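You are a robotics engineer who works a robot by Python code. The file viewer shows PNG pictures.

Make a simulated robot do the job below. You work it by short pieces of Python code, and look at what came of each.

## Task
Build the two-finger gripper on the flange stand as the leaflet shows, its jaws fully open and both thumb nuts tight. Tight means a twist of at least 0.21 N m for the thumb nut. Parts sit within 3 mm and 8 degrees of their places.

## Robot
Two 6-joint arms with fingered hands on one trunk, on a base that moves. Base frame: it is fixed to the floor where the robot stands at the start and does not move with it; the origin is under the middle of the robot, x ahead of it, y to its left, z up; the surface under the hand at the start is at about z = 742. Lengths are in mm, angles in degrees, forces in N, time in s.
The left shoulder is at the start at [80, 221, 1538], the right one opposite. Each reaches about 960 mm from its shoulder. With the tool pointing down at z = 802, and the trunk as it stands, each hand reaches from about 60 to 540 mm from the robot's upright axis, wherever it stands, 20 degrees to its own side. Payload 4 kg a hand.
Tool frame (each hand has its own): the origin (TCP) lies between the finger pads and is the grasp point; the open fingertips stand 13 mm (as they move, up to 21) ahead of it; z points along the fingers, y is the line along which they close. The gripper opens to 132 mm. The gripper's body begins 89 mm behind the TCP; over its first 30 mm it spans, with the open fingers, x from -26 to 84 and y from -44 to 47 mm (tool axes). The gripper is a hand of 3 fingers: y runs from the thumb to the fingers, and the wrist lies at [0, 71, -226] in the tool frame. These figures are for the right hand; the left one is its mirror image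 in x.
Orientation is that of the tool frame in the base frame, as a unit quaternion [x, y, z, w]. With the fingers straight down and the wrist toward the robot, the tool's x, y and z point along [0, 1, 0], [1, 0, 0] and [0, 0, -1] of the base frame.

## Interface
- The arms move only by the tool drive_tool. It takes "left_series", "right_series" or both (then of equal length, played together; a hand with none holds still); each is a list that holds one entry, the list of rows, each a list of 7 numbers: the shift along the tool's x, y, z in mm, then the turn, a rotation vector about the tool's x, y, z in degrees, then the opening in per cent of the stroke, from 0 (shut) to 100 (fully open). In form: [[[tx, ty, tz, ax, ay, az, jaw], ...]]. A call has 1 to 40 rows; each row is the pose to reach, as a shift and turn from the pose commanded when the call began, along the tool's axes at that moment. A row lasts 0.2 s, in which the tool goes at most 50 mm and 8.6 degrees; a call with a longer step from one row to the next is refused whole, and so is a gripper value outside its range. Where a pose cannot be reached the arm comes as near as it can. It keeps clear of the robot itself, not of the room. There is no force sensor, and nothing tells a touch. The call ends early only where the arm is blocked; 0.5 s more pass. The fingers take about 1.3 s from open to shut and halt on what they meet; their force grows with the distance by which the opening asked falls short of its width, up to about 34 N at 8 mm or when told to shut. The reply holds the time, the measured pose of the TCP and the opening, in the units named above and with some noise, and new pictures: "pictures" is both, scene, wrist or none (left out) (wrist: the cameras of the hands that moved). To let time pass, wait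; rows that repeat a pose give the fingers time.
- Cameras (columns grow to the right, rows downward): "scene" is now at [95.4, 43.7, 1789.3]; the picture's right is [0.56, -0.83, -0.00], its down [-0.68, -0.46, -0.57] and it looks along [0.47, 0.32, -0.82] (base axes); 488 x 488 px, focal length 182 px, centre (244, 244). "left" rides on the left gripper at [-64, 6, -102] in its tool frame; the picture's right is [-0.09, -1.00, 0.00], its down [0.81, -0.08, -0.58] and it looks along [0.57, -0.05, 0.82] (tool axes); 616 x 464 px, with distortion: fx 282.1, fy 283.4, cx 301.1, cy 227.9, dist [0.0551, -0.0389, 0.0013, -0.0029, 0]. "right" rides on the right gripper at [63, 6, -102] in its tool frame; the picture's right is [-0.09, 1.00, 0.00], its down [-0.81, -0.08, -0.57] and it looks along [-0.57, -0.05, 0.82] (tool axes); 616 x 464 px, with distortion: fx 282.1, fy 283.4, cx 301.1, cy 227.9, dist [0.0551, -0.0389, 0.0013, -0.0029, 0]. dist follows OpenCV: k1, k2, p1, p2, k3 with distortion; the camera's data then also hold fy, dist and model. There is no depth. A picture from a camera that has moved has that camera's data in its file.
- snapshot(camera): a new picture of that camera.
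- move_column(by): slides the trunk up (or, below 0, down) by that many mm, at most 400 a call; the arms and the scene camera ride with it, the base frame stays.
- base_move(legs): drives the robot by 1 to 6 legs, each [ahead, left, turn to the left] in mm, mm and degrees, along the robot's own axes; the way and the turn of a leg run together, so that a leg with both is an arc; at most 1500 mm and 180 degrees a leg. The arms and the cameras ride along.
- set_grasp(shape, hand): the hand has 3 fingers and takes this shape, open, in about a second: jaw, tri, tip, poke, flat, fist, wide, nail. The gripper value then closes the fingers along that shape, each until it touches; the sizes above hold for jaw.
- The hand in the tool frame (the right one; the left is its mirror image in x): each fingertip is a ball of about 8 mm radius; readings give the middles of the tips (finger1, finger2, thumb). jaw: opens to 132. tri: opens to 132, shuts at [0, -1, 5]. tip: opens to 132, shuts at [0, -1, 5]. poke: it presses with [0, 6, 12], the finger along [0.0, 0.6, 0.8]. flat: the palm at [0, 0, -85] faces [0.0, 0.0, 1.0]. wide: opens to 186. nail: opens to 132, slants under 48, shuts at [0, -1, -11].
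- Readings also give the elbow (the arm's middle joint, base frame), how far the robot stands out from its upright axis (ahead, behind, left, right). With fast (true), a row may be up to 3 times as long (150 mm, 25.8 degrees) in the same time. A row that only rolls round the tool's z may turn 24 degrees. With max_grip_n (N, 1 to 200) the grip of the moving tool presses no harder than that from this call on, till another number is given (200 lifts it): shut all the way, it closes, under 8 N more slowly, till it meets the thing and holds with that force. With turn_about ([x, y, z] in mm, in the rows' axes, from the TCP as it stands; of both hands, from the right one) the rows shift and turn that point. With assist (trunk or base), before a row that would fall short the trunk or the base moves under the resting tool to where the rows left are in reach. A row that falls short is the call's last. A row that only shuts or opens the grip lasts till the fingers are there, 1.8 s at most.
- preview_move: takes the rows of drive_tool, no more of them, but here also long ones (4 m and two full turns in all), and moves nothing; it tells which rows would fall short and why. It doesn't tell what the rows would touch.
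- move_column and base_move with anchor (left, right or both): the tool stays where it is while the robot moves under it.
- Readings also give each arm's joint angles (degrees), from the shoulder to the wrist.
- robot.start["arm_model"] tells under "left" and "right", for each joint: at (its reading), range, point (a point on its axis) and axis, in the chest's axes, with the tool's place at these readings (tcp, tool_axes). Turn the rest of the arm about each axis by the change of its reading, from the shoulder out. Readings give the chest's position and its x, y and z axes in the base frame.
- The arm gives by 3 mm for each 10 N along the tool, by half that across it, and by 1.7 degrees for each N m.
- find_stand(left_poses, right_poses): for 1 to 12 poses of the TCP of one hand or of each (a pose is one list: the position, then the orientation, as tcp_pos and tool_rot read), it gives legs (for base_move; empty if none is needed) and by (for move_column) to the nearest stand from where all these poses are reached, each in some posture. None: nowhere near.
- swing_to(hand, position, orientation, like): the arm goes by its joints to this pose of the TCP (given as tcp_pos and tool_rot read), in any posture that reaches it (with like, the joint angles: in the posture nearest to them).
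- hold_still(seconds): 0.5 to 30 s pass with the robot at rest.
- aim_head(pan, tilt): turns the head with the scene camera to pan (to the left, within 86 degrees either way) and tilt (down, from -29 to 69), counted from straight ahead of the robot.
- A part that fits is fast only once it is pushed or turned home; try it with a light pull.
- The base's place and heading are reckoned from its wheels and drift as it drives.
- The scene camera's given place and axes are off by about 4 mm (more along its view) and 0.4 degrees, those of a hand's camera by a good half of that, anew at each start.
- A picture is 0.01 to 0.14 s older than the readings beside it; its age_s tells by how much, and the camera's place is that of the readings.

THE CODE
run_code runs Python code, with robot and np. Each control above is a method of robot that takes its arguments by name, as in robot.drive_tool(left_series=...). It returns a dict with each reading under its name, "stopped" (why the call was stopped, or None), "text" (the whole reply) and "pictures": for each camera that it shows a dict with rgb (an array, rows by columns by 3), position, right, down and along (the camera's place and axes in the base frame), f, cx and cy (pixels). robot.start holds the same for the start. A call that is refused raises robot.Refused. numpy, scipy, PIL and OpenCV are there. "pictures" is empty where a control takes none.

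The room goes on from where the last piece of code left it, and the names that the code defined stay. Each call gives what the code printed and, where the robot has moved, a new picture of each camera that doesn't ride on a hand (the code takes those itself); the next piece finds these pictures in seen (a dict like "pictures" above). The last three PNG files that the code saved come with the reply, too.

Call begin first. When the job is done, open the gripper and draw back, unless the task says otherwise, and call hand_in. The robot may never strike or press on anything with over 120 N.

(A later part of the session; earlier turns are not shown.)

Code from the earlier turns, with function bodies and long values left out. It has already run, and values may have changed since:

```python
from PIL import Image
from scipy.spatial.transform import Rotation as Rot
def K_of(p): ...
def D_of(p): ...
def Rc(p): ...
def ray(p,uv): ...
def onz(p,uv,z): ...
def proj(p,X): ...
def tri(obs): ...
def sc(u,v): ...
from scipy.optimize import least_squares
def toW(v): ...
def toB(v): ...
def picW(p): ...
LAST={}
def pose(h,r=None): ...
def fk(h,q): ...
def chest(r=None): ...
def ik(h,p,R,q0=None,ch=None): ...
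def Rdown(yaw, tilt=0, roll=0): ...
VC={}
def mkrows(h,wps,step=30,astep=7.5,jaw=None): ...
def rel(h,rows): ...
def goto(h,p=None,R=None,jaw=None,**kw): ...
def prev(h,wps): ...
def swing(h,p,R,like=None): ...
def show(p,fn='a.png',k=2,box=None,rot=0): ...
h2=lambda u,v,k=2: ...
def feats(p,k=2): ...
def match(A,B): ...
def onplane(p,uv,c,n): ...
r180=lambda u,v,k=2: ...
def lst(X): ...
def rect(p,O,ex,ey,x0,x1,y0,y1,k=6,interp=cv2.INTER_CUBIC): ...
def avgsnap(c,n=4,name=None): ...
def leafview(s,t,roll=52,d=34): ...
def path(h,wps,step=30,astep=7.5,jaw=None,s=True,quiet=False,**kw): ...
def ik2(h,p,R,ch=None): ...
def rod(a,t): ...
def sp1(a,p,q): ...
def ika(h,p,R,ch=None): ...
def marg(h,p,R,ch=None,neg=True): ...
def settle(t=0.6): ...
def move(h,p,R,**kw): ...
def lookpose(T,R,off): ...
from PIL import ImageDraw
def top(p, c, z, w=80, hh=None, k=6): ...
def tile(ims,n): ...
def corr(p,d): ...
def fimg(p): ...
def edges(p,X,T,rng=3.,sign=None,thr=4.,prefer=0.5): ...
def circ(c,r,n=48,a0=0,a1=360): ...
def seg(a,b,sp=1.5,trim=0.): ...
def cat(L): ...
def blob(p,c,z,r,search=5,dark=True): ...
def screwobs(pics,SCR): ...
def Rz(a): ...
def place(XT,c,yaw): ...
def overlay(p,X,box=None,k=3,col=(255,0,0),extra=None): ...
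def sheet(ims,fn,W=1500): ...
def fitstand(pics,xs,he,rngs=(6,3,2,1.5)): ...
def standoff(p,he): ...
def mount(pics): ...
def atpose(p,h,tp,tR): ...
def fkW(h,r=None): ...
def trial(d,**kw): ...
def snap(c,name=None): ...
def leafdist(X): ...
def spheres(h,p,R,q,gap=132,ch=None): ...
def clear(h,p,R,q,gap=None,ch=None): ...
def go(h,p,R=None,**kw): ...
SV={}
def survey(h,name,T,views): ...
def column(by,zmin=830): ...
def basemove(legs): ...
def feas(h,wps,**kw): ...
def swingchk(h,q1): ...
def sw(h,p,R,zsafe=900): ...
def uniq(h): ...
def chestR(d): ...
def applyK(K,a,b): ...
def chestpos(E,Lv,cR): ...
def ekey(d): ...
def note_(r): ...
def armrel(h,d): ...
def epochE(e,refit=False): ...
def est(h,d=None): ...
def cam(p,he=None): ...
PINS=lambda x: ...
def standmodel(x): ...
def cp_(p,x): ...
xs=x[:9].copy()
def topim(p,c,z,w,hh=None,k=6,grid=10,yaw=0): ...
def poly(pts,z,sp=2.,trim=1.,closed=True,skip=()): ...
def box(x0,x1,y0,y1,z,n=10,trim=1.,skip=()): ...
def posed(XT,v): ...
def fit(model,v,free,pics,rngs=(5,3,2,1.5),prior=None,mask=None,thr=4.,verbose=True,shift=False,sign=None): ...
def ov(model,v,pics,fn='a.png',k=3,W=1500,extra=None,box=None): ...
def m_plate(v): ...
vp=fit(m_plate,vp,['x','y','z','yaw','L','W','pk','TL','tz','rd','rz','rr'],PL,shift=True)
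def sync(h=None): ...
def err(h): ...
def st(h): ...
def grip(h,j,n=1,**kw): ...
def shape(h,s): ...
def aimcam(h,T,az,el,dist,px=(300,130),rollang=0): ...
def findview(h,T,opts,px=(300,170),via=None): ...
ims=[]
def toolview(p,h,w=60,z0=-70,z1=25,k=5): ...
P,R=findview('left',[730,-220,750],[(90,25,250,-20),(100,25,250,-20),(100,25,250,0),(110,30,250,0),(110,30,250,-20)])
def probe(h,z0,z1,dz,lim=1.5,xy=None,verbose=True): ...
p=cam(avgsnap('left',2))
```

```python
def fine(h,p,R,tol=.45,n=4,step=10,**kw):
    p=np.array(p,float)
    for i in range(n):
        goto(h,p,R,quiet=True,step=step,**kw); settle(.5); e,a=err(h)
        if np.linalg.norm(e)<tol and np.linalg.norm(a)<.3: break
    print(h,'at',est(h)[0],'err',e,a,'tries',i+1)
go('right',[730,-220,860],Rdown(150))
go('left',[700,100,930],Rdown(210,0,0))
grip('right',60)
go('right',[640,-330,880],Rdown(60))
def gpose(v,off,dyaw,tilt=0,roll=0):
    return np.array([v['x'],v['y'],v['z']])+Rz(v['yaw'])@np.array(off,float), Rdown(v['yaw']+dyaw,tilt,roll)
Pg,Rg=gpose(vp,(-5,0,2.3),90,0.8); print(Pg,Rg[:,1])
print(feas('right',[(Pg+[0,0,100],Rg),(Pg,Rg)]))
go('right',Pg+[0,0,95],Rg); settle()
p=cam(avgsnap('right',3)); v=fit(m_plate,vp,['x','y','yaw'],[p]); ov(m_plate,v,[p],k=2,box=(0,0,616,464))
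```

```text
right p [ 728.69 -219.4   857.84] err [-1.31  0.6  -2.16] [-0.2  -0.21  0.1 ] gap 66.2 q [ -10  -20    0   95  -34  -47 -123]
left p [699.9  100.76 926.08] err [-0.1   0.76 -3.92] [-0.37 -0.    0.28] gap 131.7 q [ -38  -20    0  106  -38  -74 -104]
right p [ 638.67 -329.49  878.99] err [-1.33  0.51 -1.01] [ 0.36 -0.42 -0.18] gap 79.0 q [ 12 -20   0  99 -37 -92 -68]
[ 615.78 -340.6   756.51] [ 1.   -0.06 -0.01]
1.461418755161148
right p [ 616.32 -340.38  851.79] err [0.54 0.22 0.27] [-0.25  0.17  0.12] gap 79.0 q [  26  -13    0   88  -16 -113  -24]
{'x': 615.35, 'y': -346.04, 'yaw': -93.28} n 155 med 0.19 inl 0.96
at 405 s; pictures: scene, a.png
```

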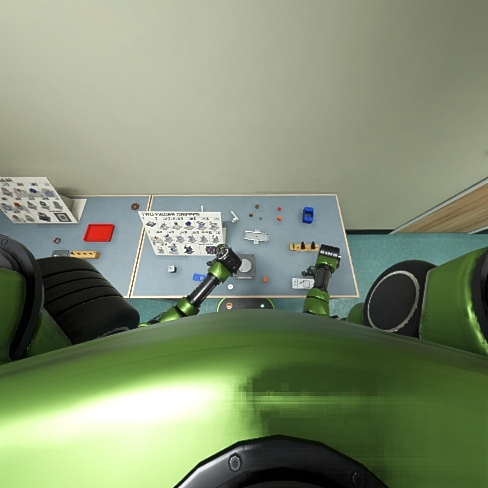

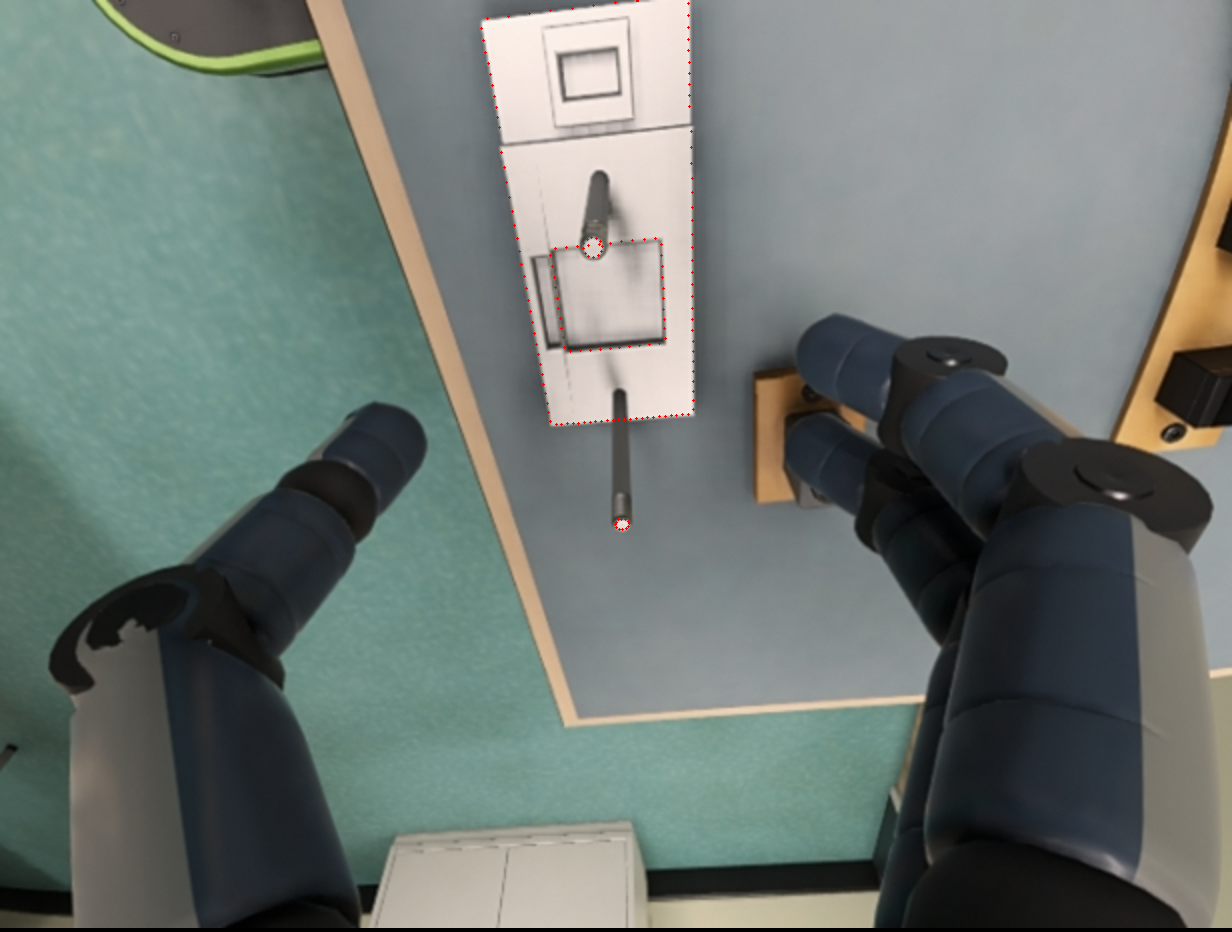

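```python
grip('right',54)
Pg,Rg=gpose(vp,(-5,0,2.3),90,-0.8)
go('right',Pg+[0,0,25],Rg,step=15)
fine('right',Pg+[0,0,4],Rg)
goto('right',Pg,Rg,step=3); settle(.5); st('right')
p0=cam(avgsnap('right',3))
print(grip('right',0,max_grip_n=25)); settle(1); st('right'); print(LAST['right_fingertips'])
p=cam(avgsnap('right',3)); v=fit(m_plate,vp,['x','y','z','yaw'],[p]); ov(m_plate,v,[p],k=2,box=(0,0,616,464))
```

```text
right p [ 616.22 -340.89  781.48] err [ 0.44 -0.29 -0.03] [0.06 0.3  0.08] gap 70.5 q [ 27  -8   0  71 -15 -99 -21]
right at [ 616.07 -340.36  760.01] err [ 0.29  0.25 -0.51] [ 0.22  0.06 -0.21] tries 4
right p [ 615.03 -339.63  756.29] err [-0.75  0.97 -0.23] [ 0.24  0.1  -0.35] gap 70.5 q [ 27  -6   0  63 -14 -94 -20]
right p [ 614.36 -339.21  755.96] err [-1.42  1.39 -0.56] [ 0.28  0.19 -0.35] gap 70.5 q [ 27  -6   0  63 -14 -94 -20]
(52.7, array([[ 12.9,  35.2,   5.3],
       [-11. ,  34.9,   5.5],
       [ -0.4, -33.5,   3. ]]))
right p [ 615.04 -340.16  756.27] err [-0.74  0.44 -0.24] [ 0.13  0.03 -0.28] gap 53.3 q [ 27  -6   0  63 -15 -94 -20]
[[12.9, 35.2, 5.3], [-11.0, 34.9, 5.5], [-0.4, -33.5, 3.0]]
{'x': 615.28, 'y': -345.69, 'z': 754.36, 'yaw': -93.47} n 124 med 0.37 inl 0.6
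at 417 s; pictures: scene, a.png
```

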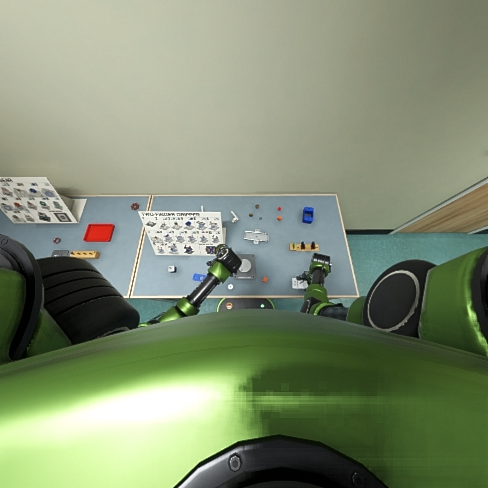

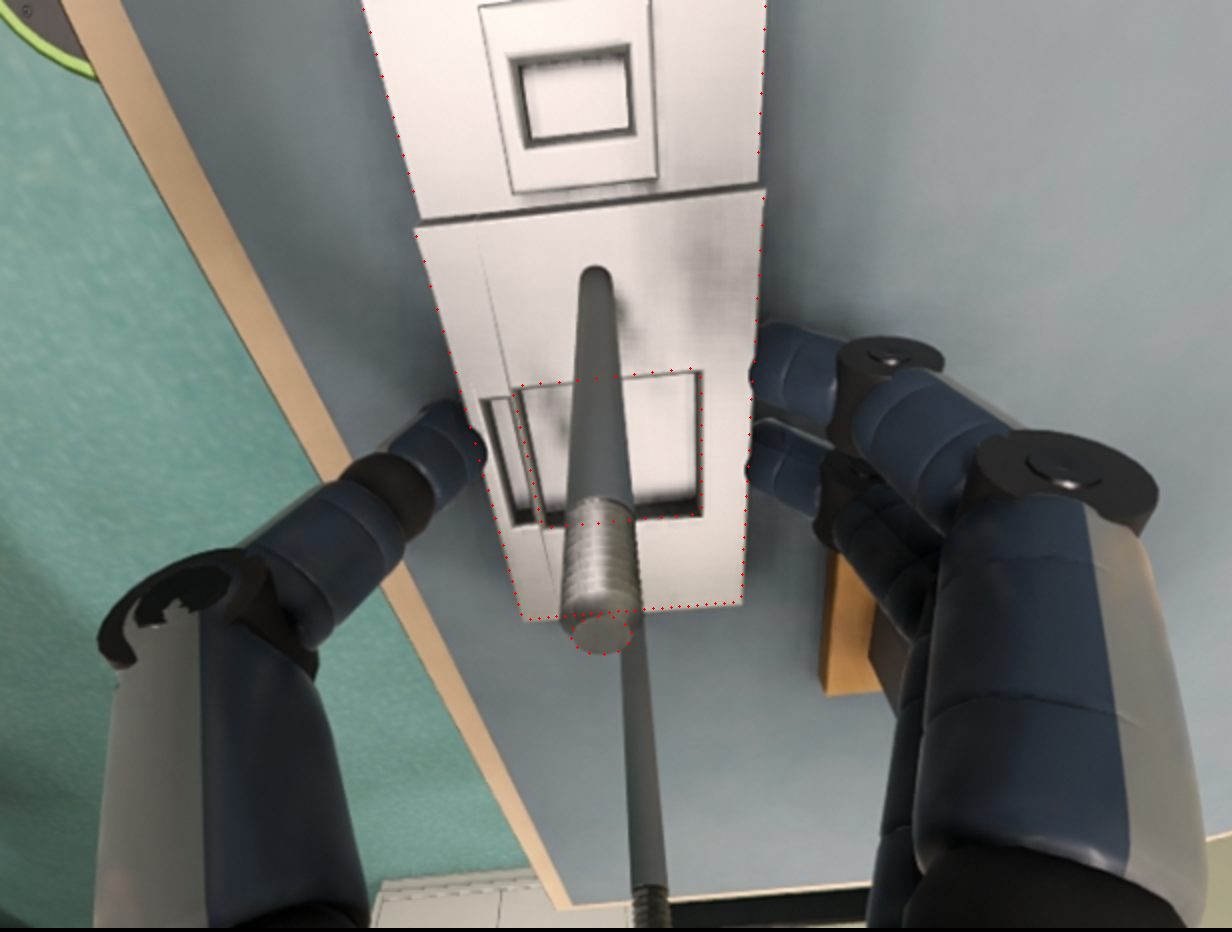

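```python
def Tof(v): return np.array([v['x'],v['y'],v['z']]),Rot.from_euler('ZYX',[v.get('yaw',0),v.get('ry',0),v.get('rx',0)],degrees=True).as_matrix()
def vof(v,p,R):
    w=dict(v); w['x'],w['y'],w['z']=map(float,p); w['yaw'],w['ry'],w['rx']=map(float,Rot.from_matrix(R).as_euler('ZYX',degrees=True)); return w
def inhand(h,v,d=None):
    tp,tR=est(h,d); p,R=Tof(v); return tR.T@(p-tp),tR.T@R
def held(h,G,v,d=None):
    tp,tR=est(h,d); return vof(v,tp+tR@G[0],tR@G[1])
P6=['x','y','z','yaw','rx','ry']
def m_plate2(v):
    L,W=v['L']/2,v['W']/2; k=v['pk']
    return cat([seg([-L+2,W,0],[-20,W,0],-12),seg([-L+2,-W,0],[-14,-W,0],-12),seg([22,W,0],[L-2,W,0],-8),seg([10,-W,0],[L-2,-W,0],-10),seg([L,-W+2,0],[L,-14,0],-6),seg([L,W-2,0],[L,10,0],-7),
      seg([-L,-W+2,0],[-L,W-2,0],-14),seg([-k,-k+2,0],[-k,-7,0],-5),seg([-k,k-2,0],[-k,7,0],-5),seg([-k+2,k,0],[k-2,k,0],-10),
      seg([-L-4,W,v['tz']],[-76,W,v['tz']],-8),seg([-L-4,-W,v['tz']],[-76,-W,v['tz']],-8),circ([-v['rd'],0,v['rz']],v['rr'],16)])
v0=fit(m_plate2,dict(vp,rx=0,ry=0),['x','y','z','yaw','rz','rr'],[p0]); 
v=fit(m_plate2,v0,P6,[p]); G=inhand('right',v); print(G[0])
goto('right',est('right')[0]+[0,0,8],Rg,step=2); settle(1); st('right')
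p=cam(avgsnap('right',3)); v=fit(m_plate2,held('right',G,v),P6,[p],rngs=(12,6,3,2,1.5)); print(inhand('right',v)[0]); ov(m_plate2,v,[p],k=2,box=(0,0,616,464))
```

```text
{'x': 614.27, 'y': -345.36, 'z': 753.87, 'yaw': -93.37, 'rz': 74.11, 'rr': 2.8} n 112 med 0.22 inl 0.79
{'x': 615.43, 'y': -345.08, 'z': 755.08, 'yaw': -93.32, 'rx': 0.24, 'ry': -0.53} n 108 med 0.27 inl 0.72
[-4.89  0.68  1.18]
right p [ 614.75 -340.03  763.88] err [-0.29  0.13 -0.39] [-0.34  0.16  0.19] gap 52.5 q [ 27  -7   0  66 -15 -96 -20]
right p [ 614.28 -340.07  764.37] err [-0.77  0.1   0.1 ] [-0.29  0.16  0.14] gap 52.5 q [ 27  -7   0  66 -15 -96 -20]
{'x': 614.63, 'y': -346.16, 'z': 762.44, 'yaw': -93.01, 'rx': -0.34, 'ry': -0.97} n 113 med 0.22 inl 0.73
[-6.06  0.67  1.97]
at 419 s; pictures: scene, a.png
```

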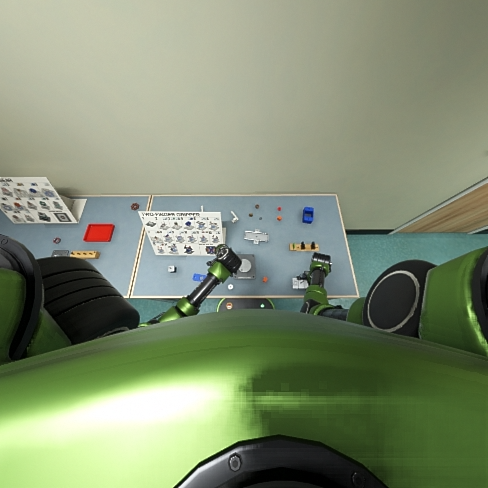

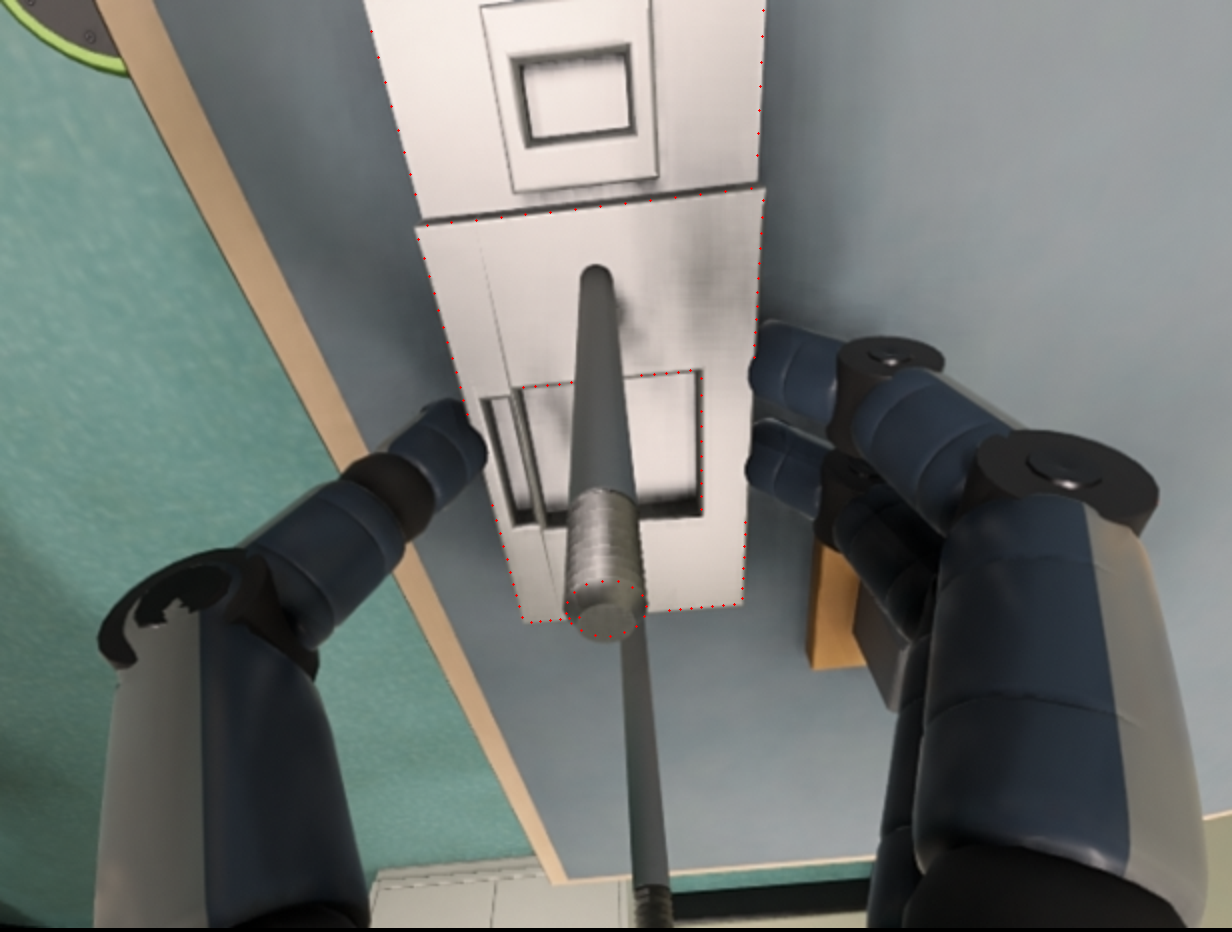

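```python
G=inhand('right',v); vph=v
SC=np.array([xs[0],xs[1],xs[7]])
def toolfor(G,p,R): tR=R@G[1].T; return np.array(p,float)-tR@G[0],tR
go('left',[690,200,930],Rdown(210,0,0))
P,R=findview('left',SC+[0,0,15],[(110,20,230,0),(110,20,230,-20),(120,25,230,0),(120,25,230,-20)])
go('left',P,R)
go('right',[620,-335,850],Rdown(20),step=15)
Pt,Rt=toolfor(G,SC+[0,0,12+22],Rz(xs[2])); print(Pt)
go('right',[680,-150,860],Rdown(90),step=20)
go('right',Pt+[0,0,30],Rt,step=20)
fine('right',Pt,Rt)
pr=cam(avgsnap('right',3)); pl=cam(avgsnap('left',3))
v=held('right',G,vph); ov(m_plate2,v,[pr],'a.png',k=2,box=(0,0,616,464),extra=standmodel(xs)[0]); ov(m_plate,dict(vp,**{k:v[k] for k in P6}),[pl],'b.png',k=2,box=(0,0,616,464),extra=standmodel(xs)[0])
```

```text
left p [689.69 200.43 931.66] err [-0.31  0.43  1.66] [-0.15 -0.33  0.2 ] gap 131.7 q [ -16  -28    0  113  -33  -59 -122]
(110, 20, 230, 0) [685.86 103.91 840.28] -98
(110, 20, 230, -20) [691.29 106.49 838.72] -6.0
(120, 25, 230, 0) [672.65  92.39 848.72] 33.1
left p [671.63  93.99 847.92] err [-1.02  1.6  -0.79] [ 0.16  0.43 -0.43] gap 131.7 q [-15 -32   0  89 -47  -5 -76]
right p [ 619.04 -334.46  849.76] err [-0.96  0.54 -0.24] [-0.02  0.01  0.16] gap 52.5 q [  20  -15    0   90  -26 -106  -40]
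[712.14   9.43 806.26]
right p [ 682.15 -149.2   860.64] err [2.15 0.8  0.64] [-0.11 -0.15  0.02] gap 52.5 q [-31 -13   0  90 -34 -98 -57]
right p [712.44   9.04 837.23] err [ 0.3  -0.4   0.96] [ 0.06 -0.36 -0.21] gap 52.5 q [ -48    8    0   64  -25 -101  -40]
right at [712.13   9.93 806.2 ] err [-0.01  0.5  -0.07] [-0.03  0.25 -0.21] tries 4
at 434 s; pictures: scene, a.png, b.png
```

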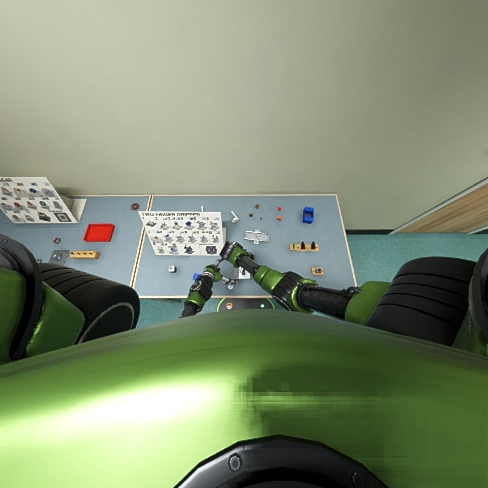

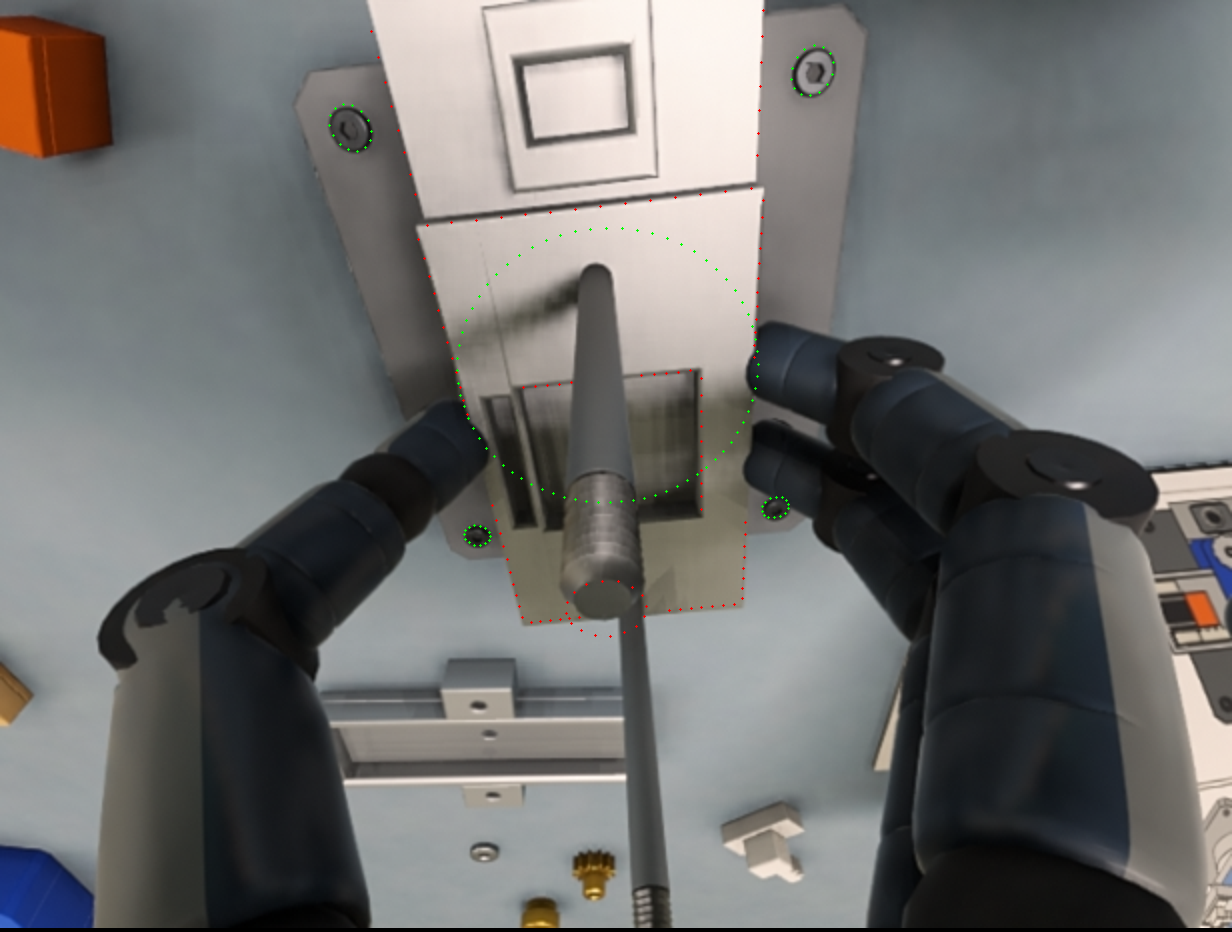

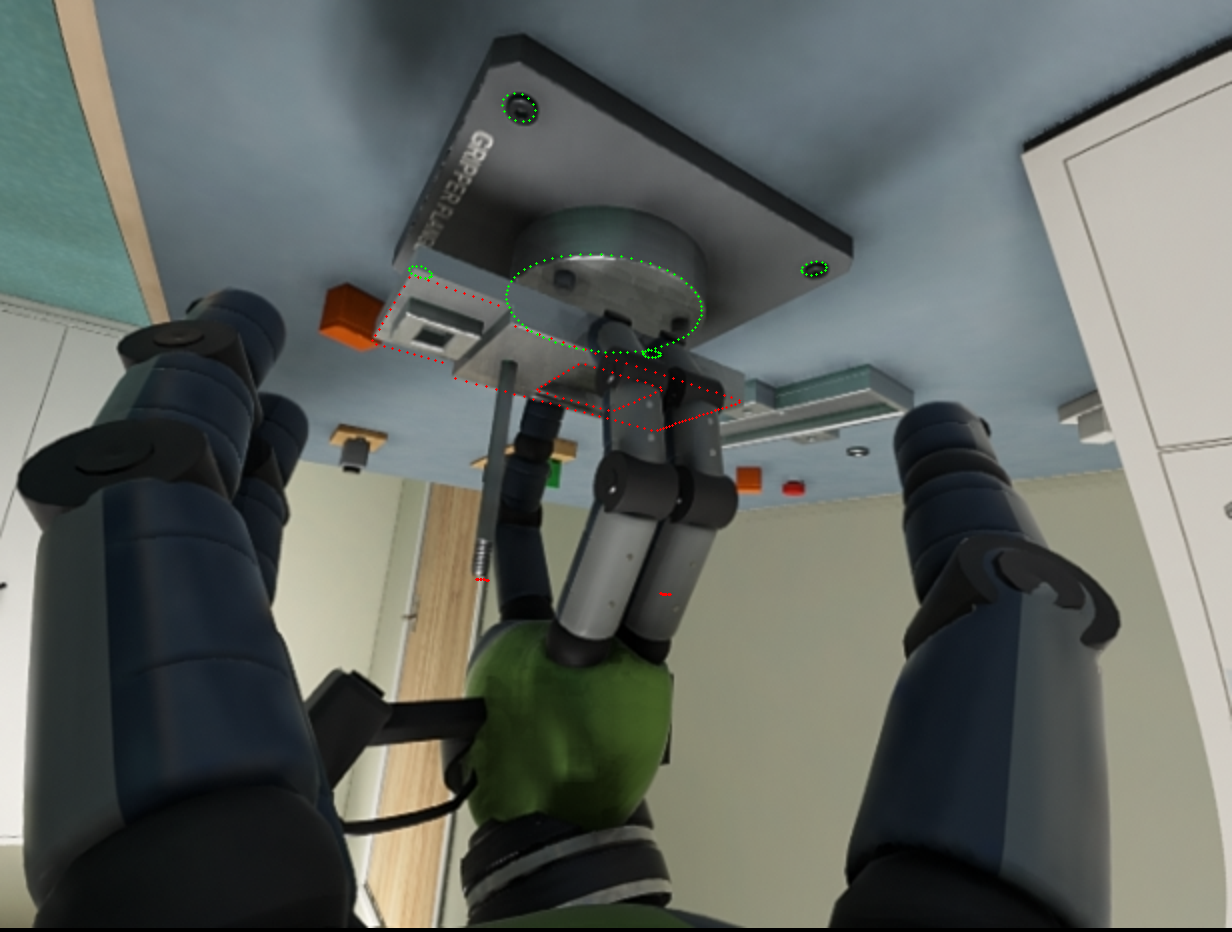

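```python
def m_stand(v,flange=True):
    L=[circ([i*v['a'],j*v['b'],v['zs']],v['rs'],14) for i in (1,-1) for j in (1,-1)]
    if flange: L.append(circ([0,0,0],v['rf'],50))
    L.append(box(-v['A'],v['A'],-v['B'],v['B'],v['zp'],20,9))
    return cat(L)
vs=dict(x=xs[0],y=xs[1],z=xs[7],yaw=xs[2],a=xs[4],b=xs[5],zs=xs[3]-xs[7],rs=xs[6],rf=xs[8],A=75,B=65,zp=-19.5)
CP=[cam(p) for p in SV['stand']+SV['standL']]
vs=fit(m_stand,vs,['x','y','z','yaw','a','b','zs','rs','rf','A','B','zp'],CP[::2],rngs=(3,2,1.5),shift=True)
m_stand2=lambda v:m_stand(v,False)
def reg(p,model=m_stand2,v=None,sig=.6,rngs=(3,2,1.5),**kw):
    v=v or vs; w=fit(model,v,['x','y','z'],[p],rngs=rngs,prior=dict(x=sig,y=sig,z=sig),verbose=False,**kw)
    d=Tof(w)[0]-Tof(v)[0]; q=dict(p); q['position']=p['position']-d; q['shift']=-d; print('reg',p['h'],-d); return q
def rodlines(c,r,z0,z1,campos,n=8):
    # silhouette of an upright rod (part frame), seen from campos (part frame)
    d=np.array(campos[:2])-np.array(c[:2]); L=np.linalg.norm(d); d/=L; e=np.array([-d[1],d[0]]); k=r/L
    return cat([seg([*(np.array(c[:2])+r*(k*d+s_*np.sqrt(1-k*k)*e)),z0],[*(np.array(c[:2])+r*(k*d+s_*np.sqrt(1-k*k)*e)),z1],-n) for s_ in (1,-1)])
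def campart(p,v): c,R=Tof(v); return R.T@(p['position']-c)
def mfit(models,v,free,pics,rngs=(5,3,2,1.5),prior=None,thr=4.,verbose=True,ret=False):
    # one model per picture
    v=dict(v); v0=dict(v); prior=prior or {}
    def mk(x): w=dict(v); w.update(zip(free,map(float,x))); return w
    for rng in rngs:
        E=[edges(p,*posed(m(v),v),rng,thr=thr) for m,p in zip(models,pics)]
        def res(w): return [((proj(p,posed(m(w),w)[0])-e[0])*e[1]).sum(1)[e[2]] for m,p,e in zip(models,pics,E)]
        def f(x):
            w=mk(x); r=np.concatenate(res(w)); r=np.sign(r)*.4*np.sqrt(np.log1p((r/.4)**2)) if rng<=2 else np.sign(r)*np.sqrt(2*.25*(np.sqrt(1+(r/.5)**2)-1))
            return np.r_[r,[(w[k]-v0[k])/s_ for k,s_ in prior.items()]]
        v=mk(least_squares(f,[v[k] for k in free]).x)
    if verbose: print({k:round(v[k],2) for k in free},[(len(r),float(np.median(np.abs(r)).round(2)),float((np.abs(r)<.6).mean().round(2))) for r in res(v)])
    return v
def mov(models,v,pics,fn='a.png',k=3,W=1500,extra=None):
    sheet([overlay(p,posed(m(v),v)[0],k=k,extra=extra) for m,p in zip(models,pics)],fn,W)
def plate_models(pr,pl,v):
    cr,cl=campart(pr,v),campart(pl,v)
    def mr(v):
        X,T=m_plate2(v); return cat([(X[:-16],T[:-16]),rodlines([-38,0],v['r0'],3,60,cr,14)])
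    def ml(v):
        W=v['W']/2; tz=v['tz']
        return cat([seg([-78,W,-12],[-22,W,-12],-16),seg([-78,W,tz],[-52,W,tz],-8),seg([-80,W-2,tz],[-80,-W+2,tz],-10),seg([-50,-W,0],[-50,W,0],-10),seg([-48,W,0],[-24,W,0],-8),seg([50,W,-11],[50,W,-1],-5),seg([-80,W,-11.5],[-80,W,tz-.5],-4),rodlines([-38,0],v['r0'],5,60,cl,12)])
    return [mr,ml]
qr,ql=reg(pr),reg(pl)
v=dict(held('right',G,vph),r0=2.5); M=plate_models(qr,ql,v)
v=mfit(M,v,P6+['r0'],[qr,ql],rngs=(8,5,3,2,1.5)); mov(M,v,[qr,ql]); print(Tof(v)[0]-Tof(vs)[0])
```

```text
{'x': 718.14, 'y': 10.28, 'z': 770.13, 'yaw': -0.0, 'a': 62.8, 'b': 52.83, 'zs': -18.14, 'rs': 4.73, 'rf': 39.38, 'A': 74.16, 'B': 64.42, 'zp': -19.14} n 2072 med 0.26 inl 0.84
reg right [-0.29  0.31 -0.09]
reg left [-0.46 -0.67 -0.3 ]
{'x': 717.81, 'y': 10.79, 'z': 803.99, 'yaw': -0.27, 'rx': 0.03, 'ry': -1.13, 'r0': 2.97} [(131, 0.26, 0.82), (81, 0.26, 0.67)]
[-0.32  0.51 33.86]
at 434 s; pictures: a.png
```

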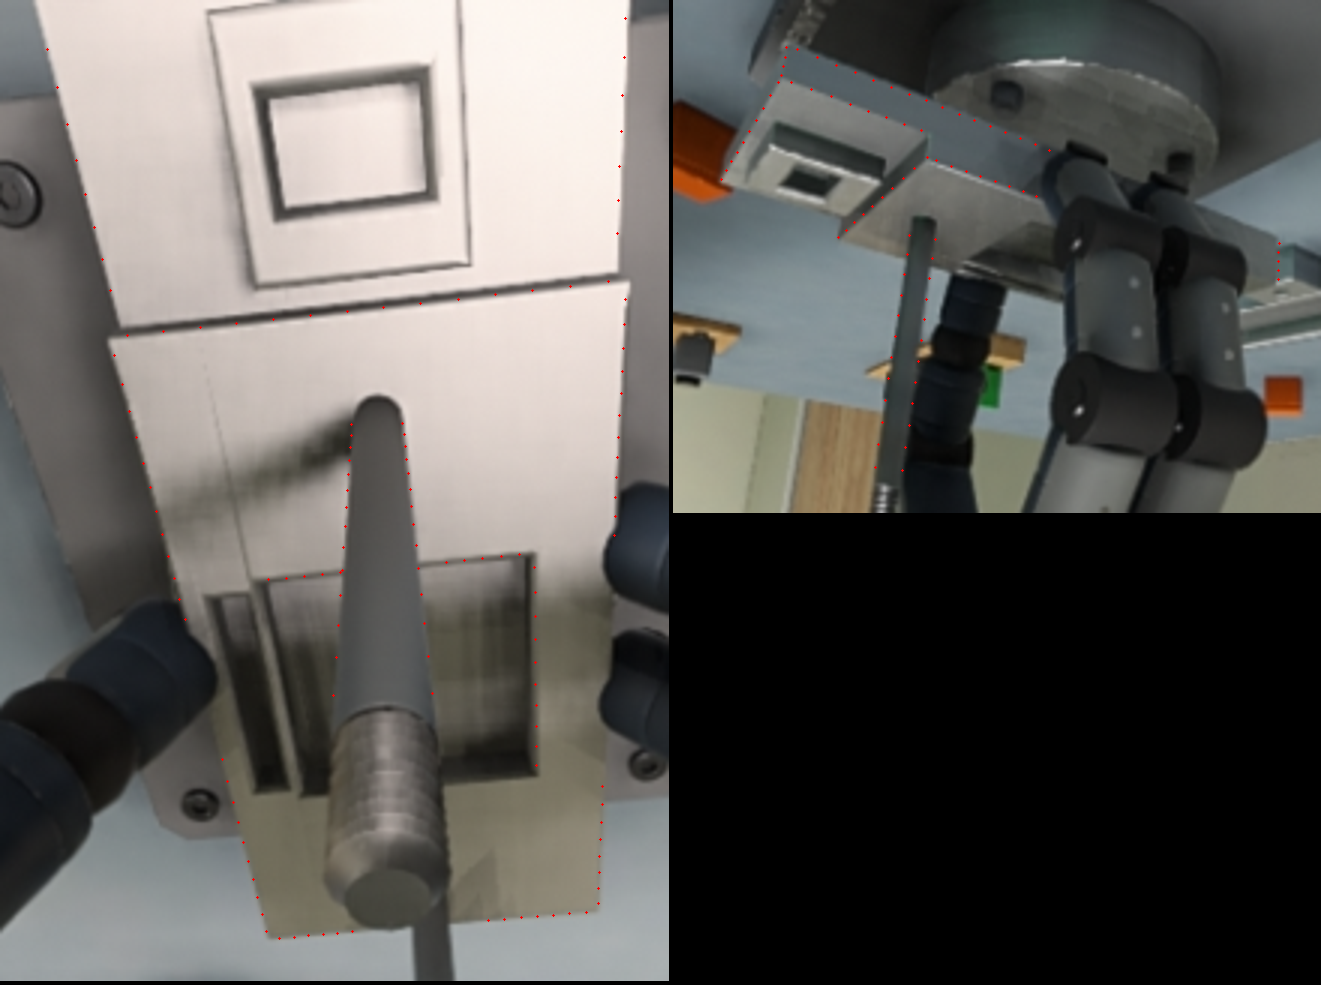

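```python
def shifted(v,d): w=dict(v); w['x']+=d[0]; w['y']+=d[1]; w['z']+=d[2]; return w
def correct(h,v,pt,Rt,step=4,astep=3):
    # move the hand so that the part, now at v, comes to (pt,Rt); open loop from the commanded pose
    p,R=Tof(v); tp,tR=est(h); dR=Rt@R.T; newp=pt+dR@(tp-p)
    goto(h,newp,dR@tR,step=step,astep=astep,quiet=True); settle(.5)
def measure_plate():
    global v,G
    pr=cam(avgsnap('right',2)); pl=cam(avgsnap('left',2)); qr,ql=reg(pr),reg(pl)
    v=shifted(held('right',G,v),qr['shift']); M=plate_models(qr,ql,v)
    v=mfit(M,v,P6,[qr,ql],rngs=(6,3,2,1.5)); G=inhand('right',shifted(v,-qr['shift'])); print('rel',Tof(v)[0]-Tof(vs)[0]); mov(M,v,[qr,ql])
G=inhand('right',shifted(v,-qr['shift']))
SC=Tof(vs)[0]
correct('right',v,SC+[0,0,22],Rz(vs['yaw'])); measure_plate()
```

```text
reg right [-0.29  0.21 -0.04]
reg left [-0.32 -0.59 -0.34]
{'x': 718.08, 'y': 9.8, 'z': 792.24, 'yaw': 0.02, 'rx': -0.02, 'ry': -0.16} [(130, 0.2, 0.82), (83, 0.3, 0.73)]
rel [-0.06 -0.48 22.11]
at 436 s; pictures: scene, a.png
```

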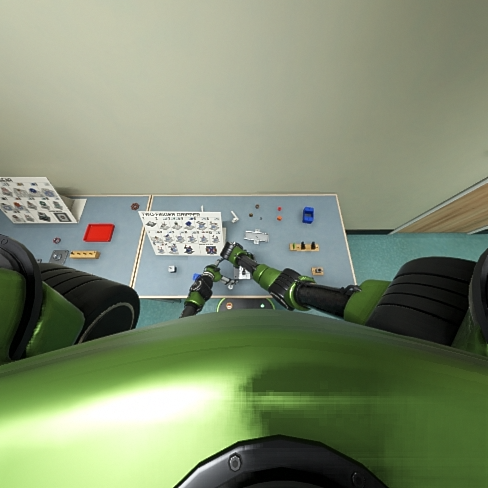

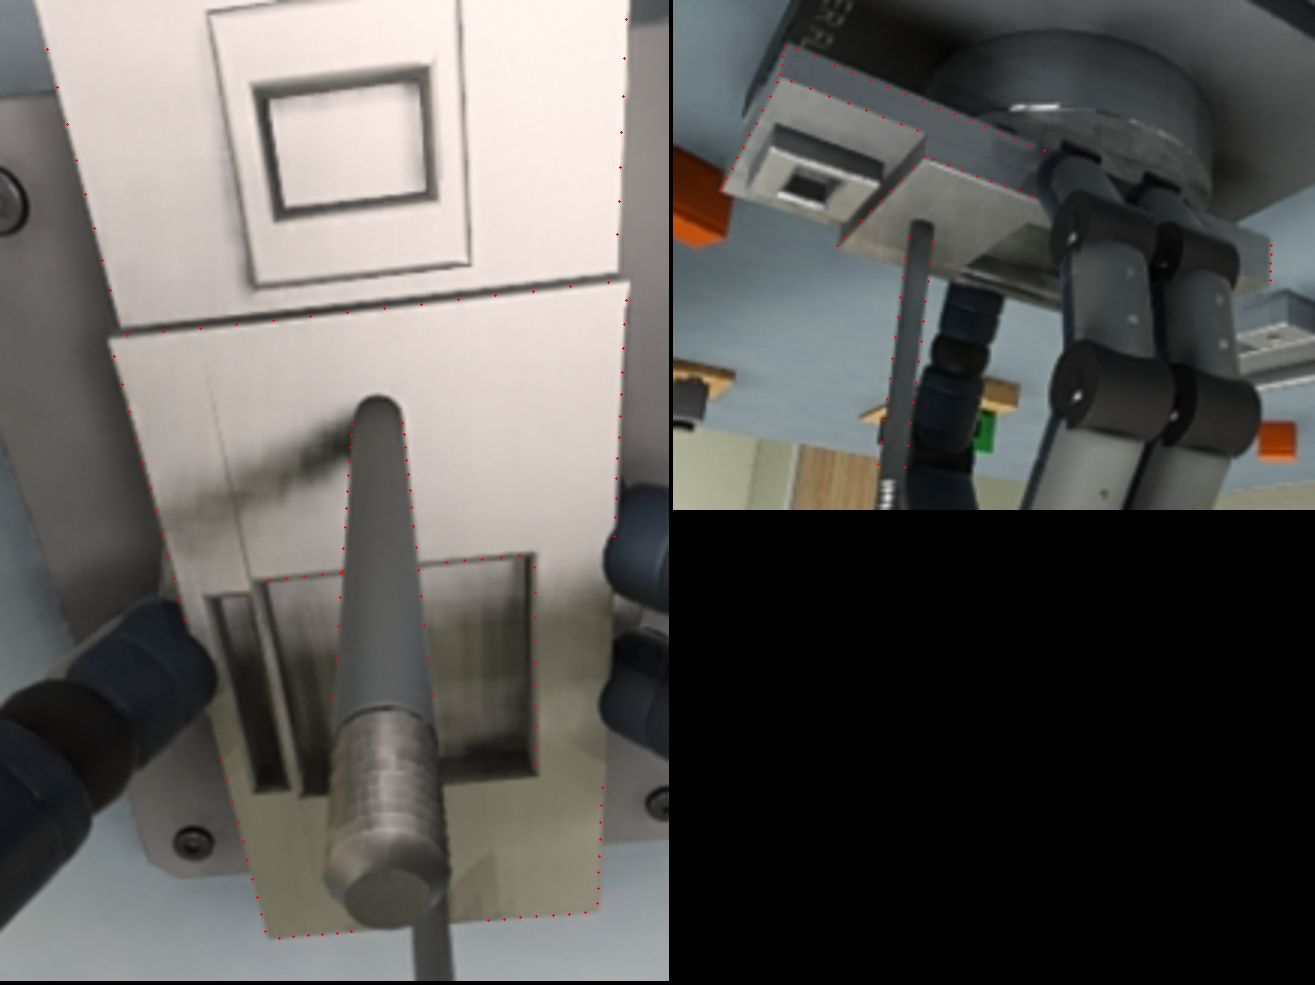

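```python
def descend(h,total,dz=2.,lim=1.8,dxy=(0,0),s=True,verbose=True):
    if s: sync(h)
    p,R=VC[h]; p=p.copy(); p[:2]+=dxy; n=int(np.ceil(total/dz-1e-6)); z0=p[2]
    for i in range(1,n+1):
        p[2]=z0-min(total,i*dz); goto(h,p.copy(),R,s=False,quiet=True,step=max(1.,dz/2)); settle(.5); e,a=err(h)
        if verbose: print('down',round(z0-p[2],1),'z',est(h)[0][2].round(2),'err',e,a,LAST[h+'_finger_gap'])
        if e[2]>lim: return False
    return True
descend('right',11,2,dxy=(0,.4)); measure_plate()
```

```text
down 2.0 z 792.28 err [ 0.03 -0.38 -0.18] [-0.12  0.11  0.02] 52.5
down 4.0 z 791.57 err [0.16 0.96 1.1 ] [0.04 0.05 0.02] 52.5
down 6.0 z 788.61 err [0.76 0.76 0.15] [ 0.02  0.09 -0.03] 52.5
down 8.0 z 786.4 err [-0.12  0.74 -0.06] [-0.09  0.14  0.02] 52.5
down 10.0 z 786.05 err [-0.12  0.35  1.59] [-0.15  0.02  0.03] 52.5
down 11.0 z 786.28 err [0.48 0.36 2.82] [-0.28 -0.05  0.  ] 52.5
reg right [-0.1   0.56 -0.22]
reg left [ 0.73 -0.82  0.34]
{'x': 718.7, 'y': 10.46, 'z': 784.2, 'yaw': -0.07, 'rx': 0.06, 'ry': -0.08} [(129, 0.24, 0.81), (84, 0.41, 0.64)]
rel [ 0.56  0.17 14.06]
at 442 s; pictures: scene, a.png
```

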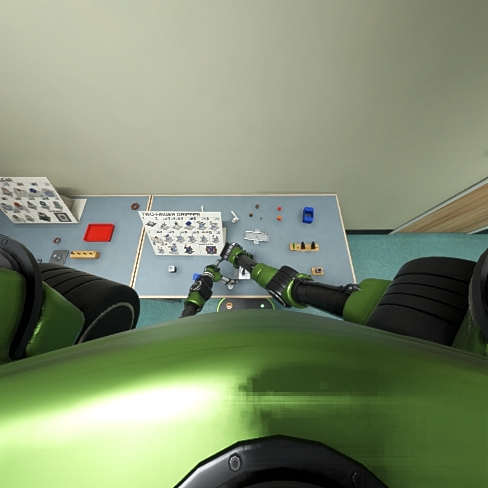

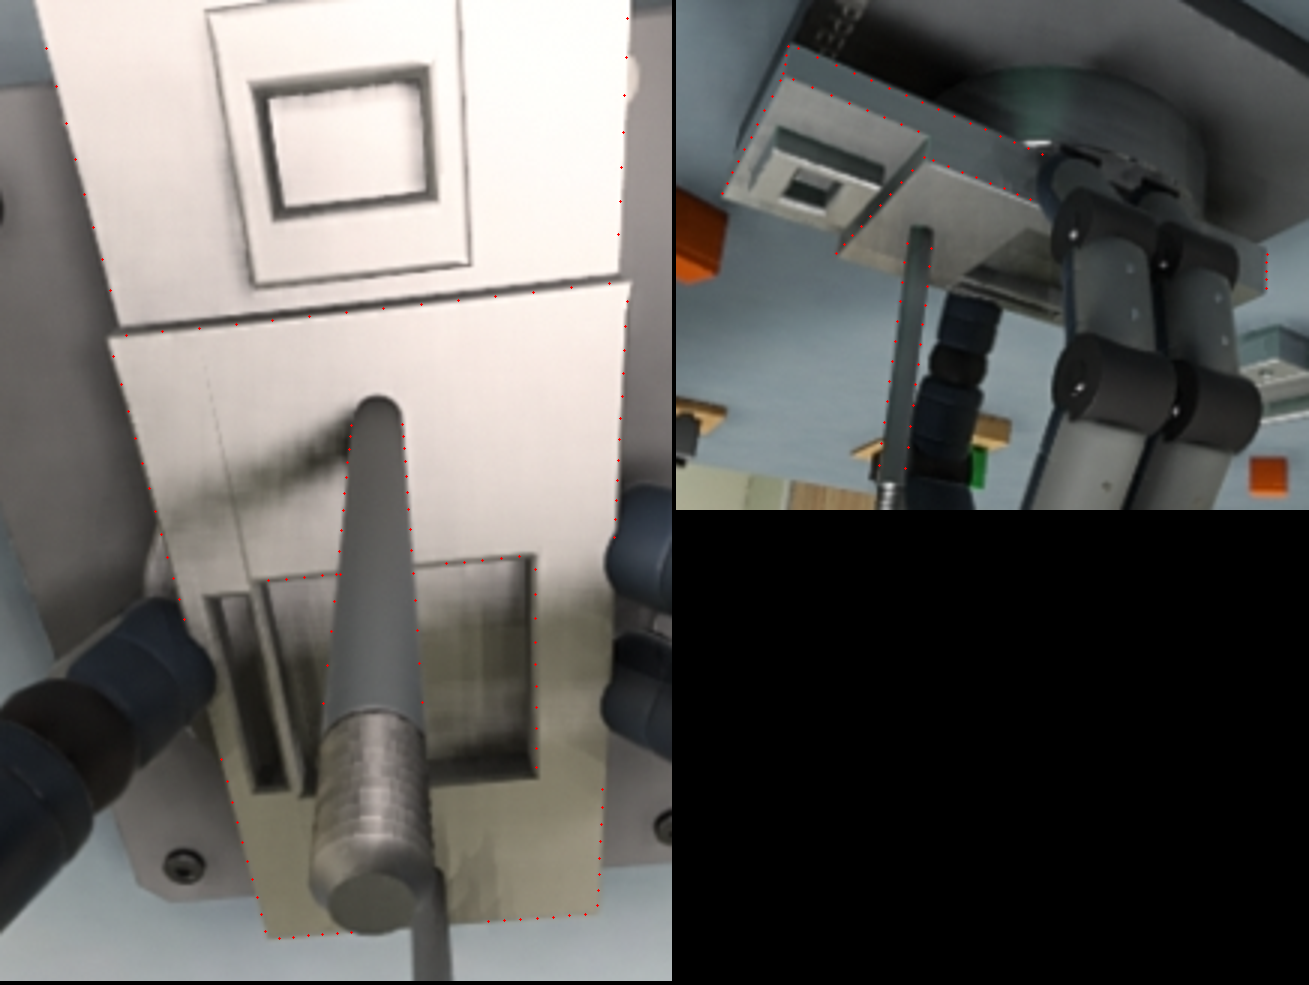

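```python
descend('right',4.5,1.5,lim=6,s=False); measure_plate()
```

```text
down 1.5 z 786.09 err [0.23 1.02 4.13] [-0.27 -0.1   0.06] 52.5
down 3.0 z 785.73 err [-0.14  0.05  5.27] [-0.48 -0.11  0.03] 52.5
down 4.5 z 785.37 err [0.1  0.96 6.41] [-0.24 -0.27 -0.07] 53.5
reg right [ 0.27  0.34 -0.02]
reg left [ 0.71 -0.95  0.37]
{'x': 718.69, 'y': 10.38, 'z': 784.17, 'yaw': -0.14, 'rx': 0.08, 'ry': -0.1} [(124, 0.24, 0.81), (84, 0.3, 0.73)]
rel [ 0.56  0.1  14.03]
at 446 s; pictures: scene, a.png
```

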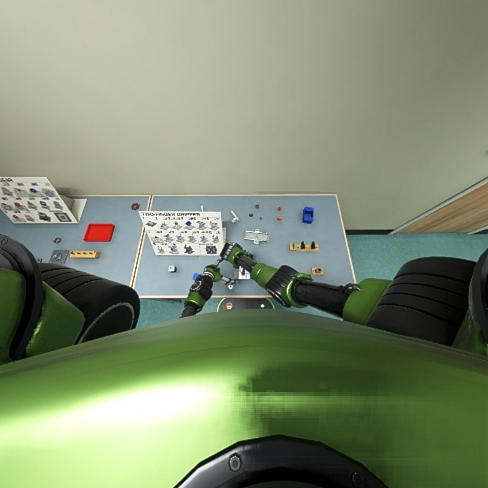

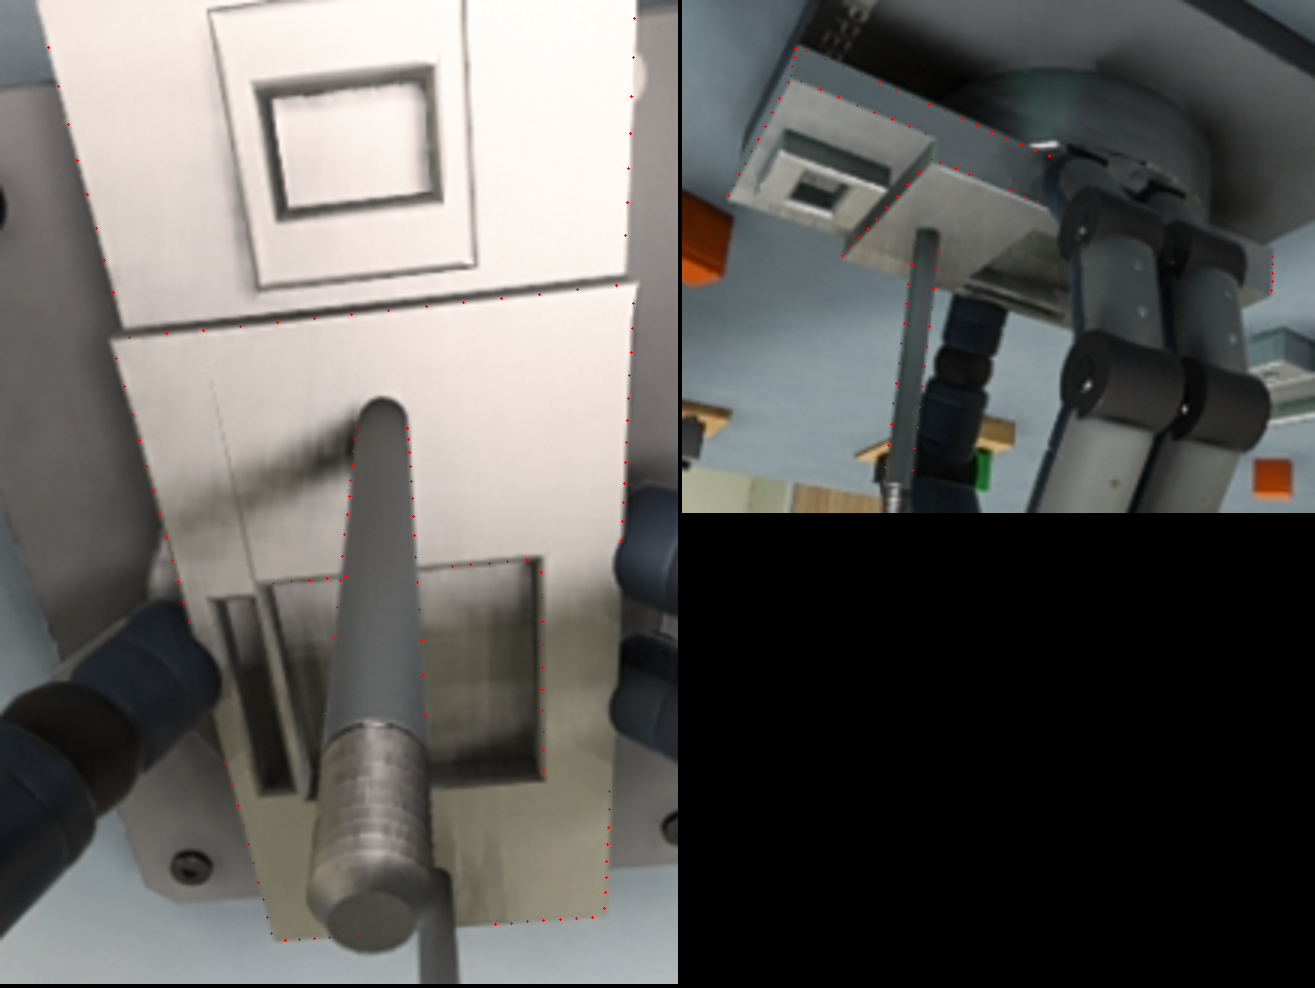

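```python
p_,R_=VC['right']; goto('right',p_+[0,0,6.2],R_,s=False,step=2); settle(.5); st('right')
grip('right',52); settle(.5)
go('right',est('right')[0]+[0,0,110],Rdown(90),step=15)
grip('right',100)
go('right',[720,-130,930],Rdown(110))
P,R=findview('left',SC+[-10,29,0],[(120,6,200,0),(130,6,200,0),(120,8,200,-20),(130,8,200,-20),(130,10,200,20)],px=(300,120))
print(P,R, spheres('left',P,R,None)[0][:,2])
```

```text
right p [712.94  10.37 786.36] err [0.56 0.93 1.19] [-0.08 -0.03  0.03] gap 53.4 q [-47  15   0  44 -24 -90 -36]
right p [712.35  10.42 785.81] err [-0.03  0.98  0.64] [-0.02  0.05  0.01] gap 53.4 q [-47  15   0  44 -24 -90 -36]
right p [711.74   8.05 894.41] err [-0.21 -1.84 -0.41] [-0.09 -0.07 -0.08] gap 68.2 q [ -48    5    0   77  -28 -112  -45]
right p [ 721.12 -129.93  930.98] err [1.12 0.07 0.98] [0.26 0.   0.01] gap 131.5 q [-32 -12   0 101 -39 -97 -80]
(120, 6, 200, 0) [670.03 112.18 815.52] 35.5
[670.03 112.18 815.52] [[ 0.17 -0.88  0.45]
 [-0.3  -0.48 -0.82]
 [ 0.94  0.   -0.35]] [813.99 825.54 803.02 829.19 840.74 818.22 853.52 795.1  870.85 893.73]
at 454 s; pictures: scene
```

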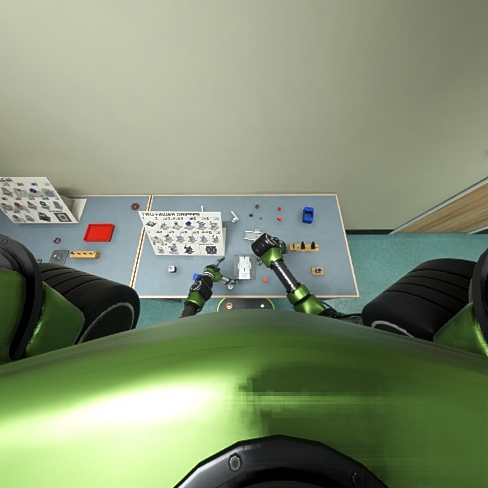

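```python
go('left',P,R,step=15); settle()
pl=cam(avgsnap('left',4,'lowside'))
def sideim(p,O,az,w,z0,z1,k=8,grid=10):
    a=np.radians(az); ex=np.array([-np.sin(a),np.cos(a),0])
    im=Image.fromarray(rect(p,[O[0],O[1],0],ex,[0,0,-1],-w,w,-z1,-z0,k)); d=ImageDraw.Draw(im)
    for x in np.arange(-(w//grid)*grid,w+.1,grid):
        for z in np.arange(np.ceil(z0/grid)*grid,z1+.1,grid):
            X=(x+w)*k-.5;Y=(z1-z)*k-.5; s_=4 if x==0 else 2
            d.line([X-s_,Y,X+s_,Y],fill=(255,0,255)); d.line([X,Y-s_,X,Y+s_],fill=(255,0,255))
            if x==0: d.text((X+5,Y-12),str(int(z)),fill=(255,0,255))
    return im
g=dict(pl); g['rgb']=(255*(pl['rgb']/255.)**.6).astype(np.uint8)
sheet([sideim(g,SC+[0,29,0],90,90,735,800,8),sideim(g,SC+[0,65,0],90,90,730,765,8)],'a.png'); show(pl,'b.png',rot=180)
```

```text
left p [670.46 112.68 814.01] err [ 0.43  0.5  -1.5 ] [-0.08 -0.07 -0.21] gap 131.7 q [ 34 -16   0  48 -66  58 -74]
at 456 s; pictures: scene, a.png, b.png
```

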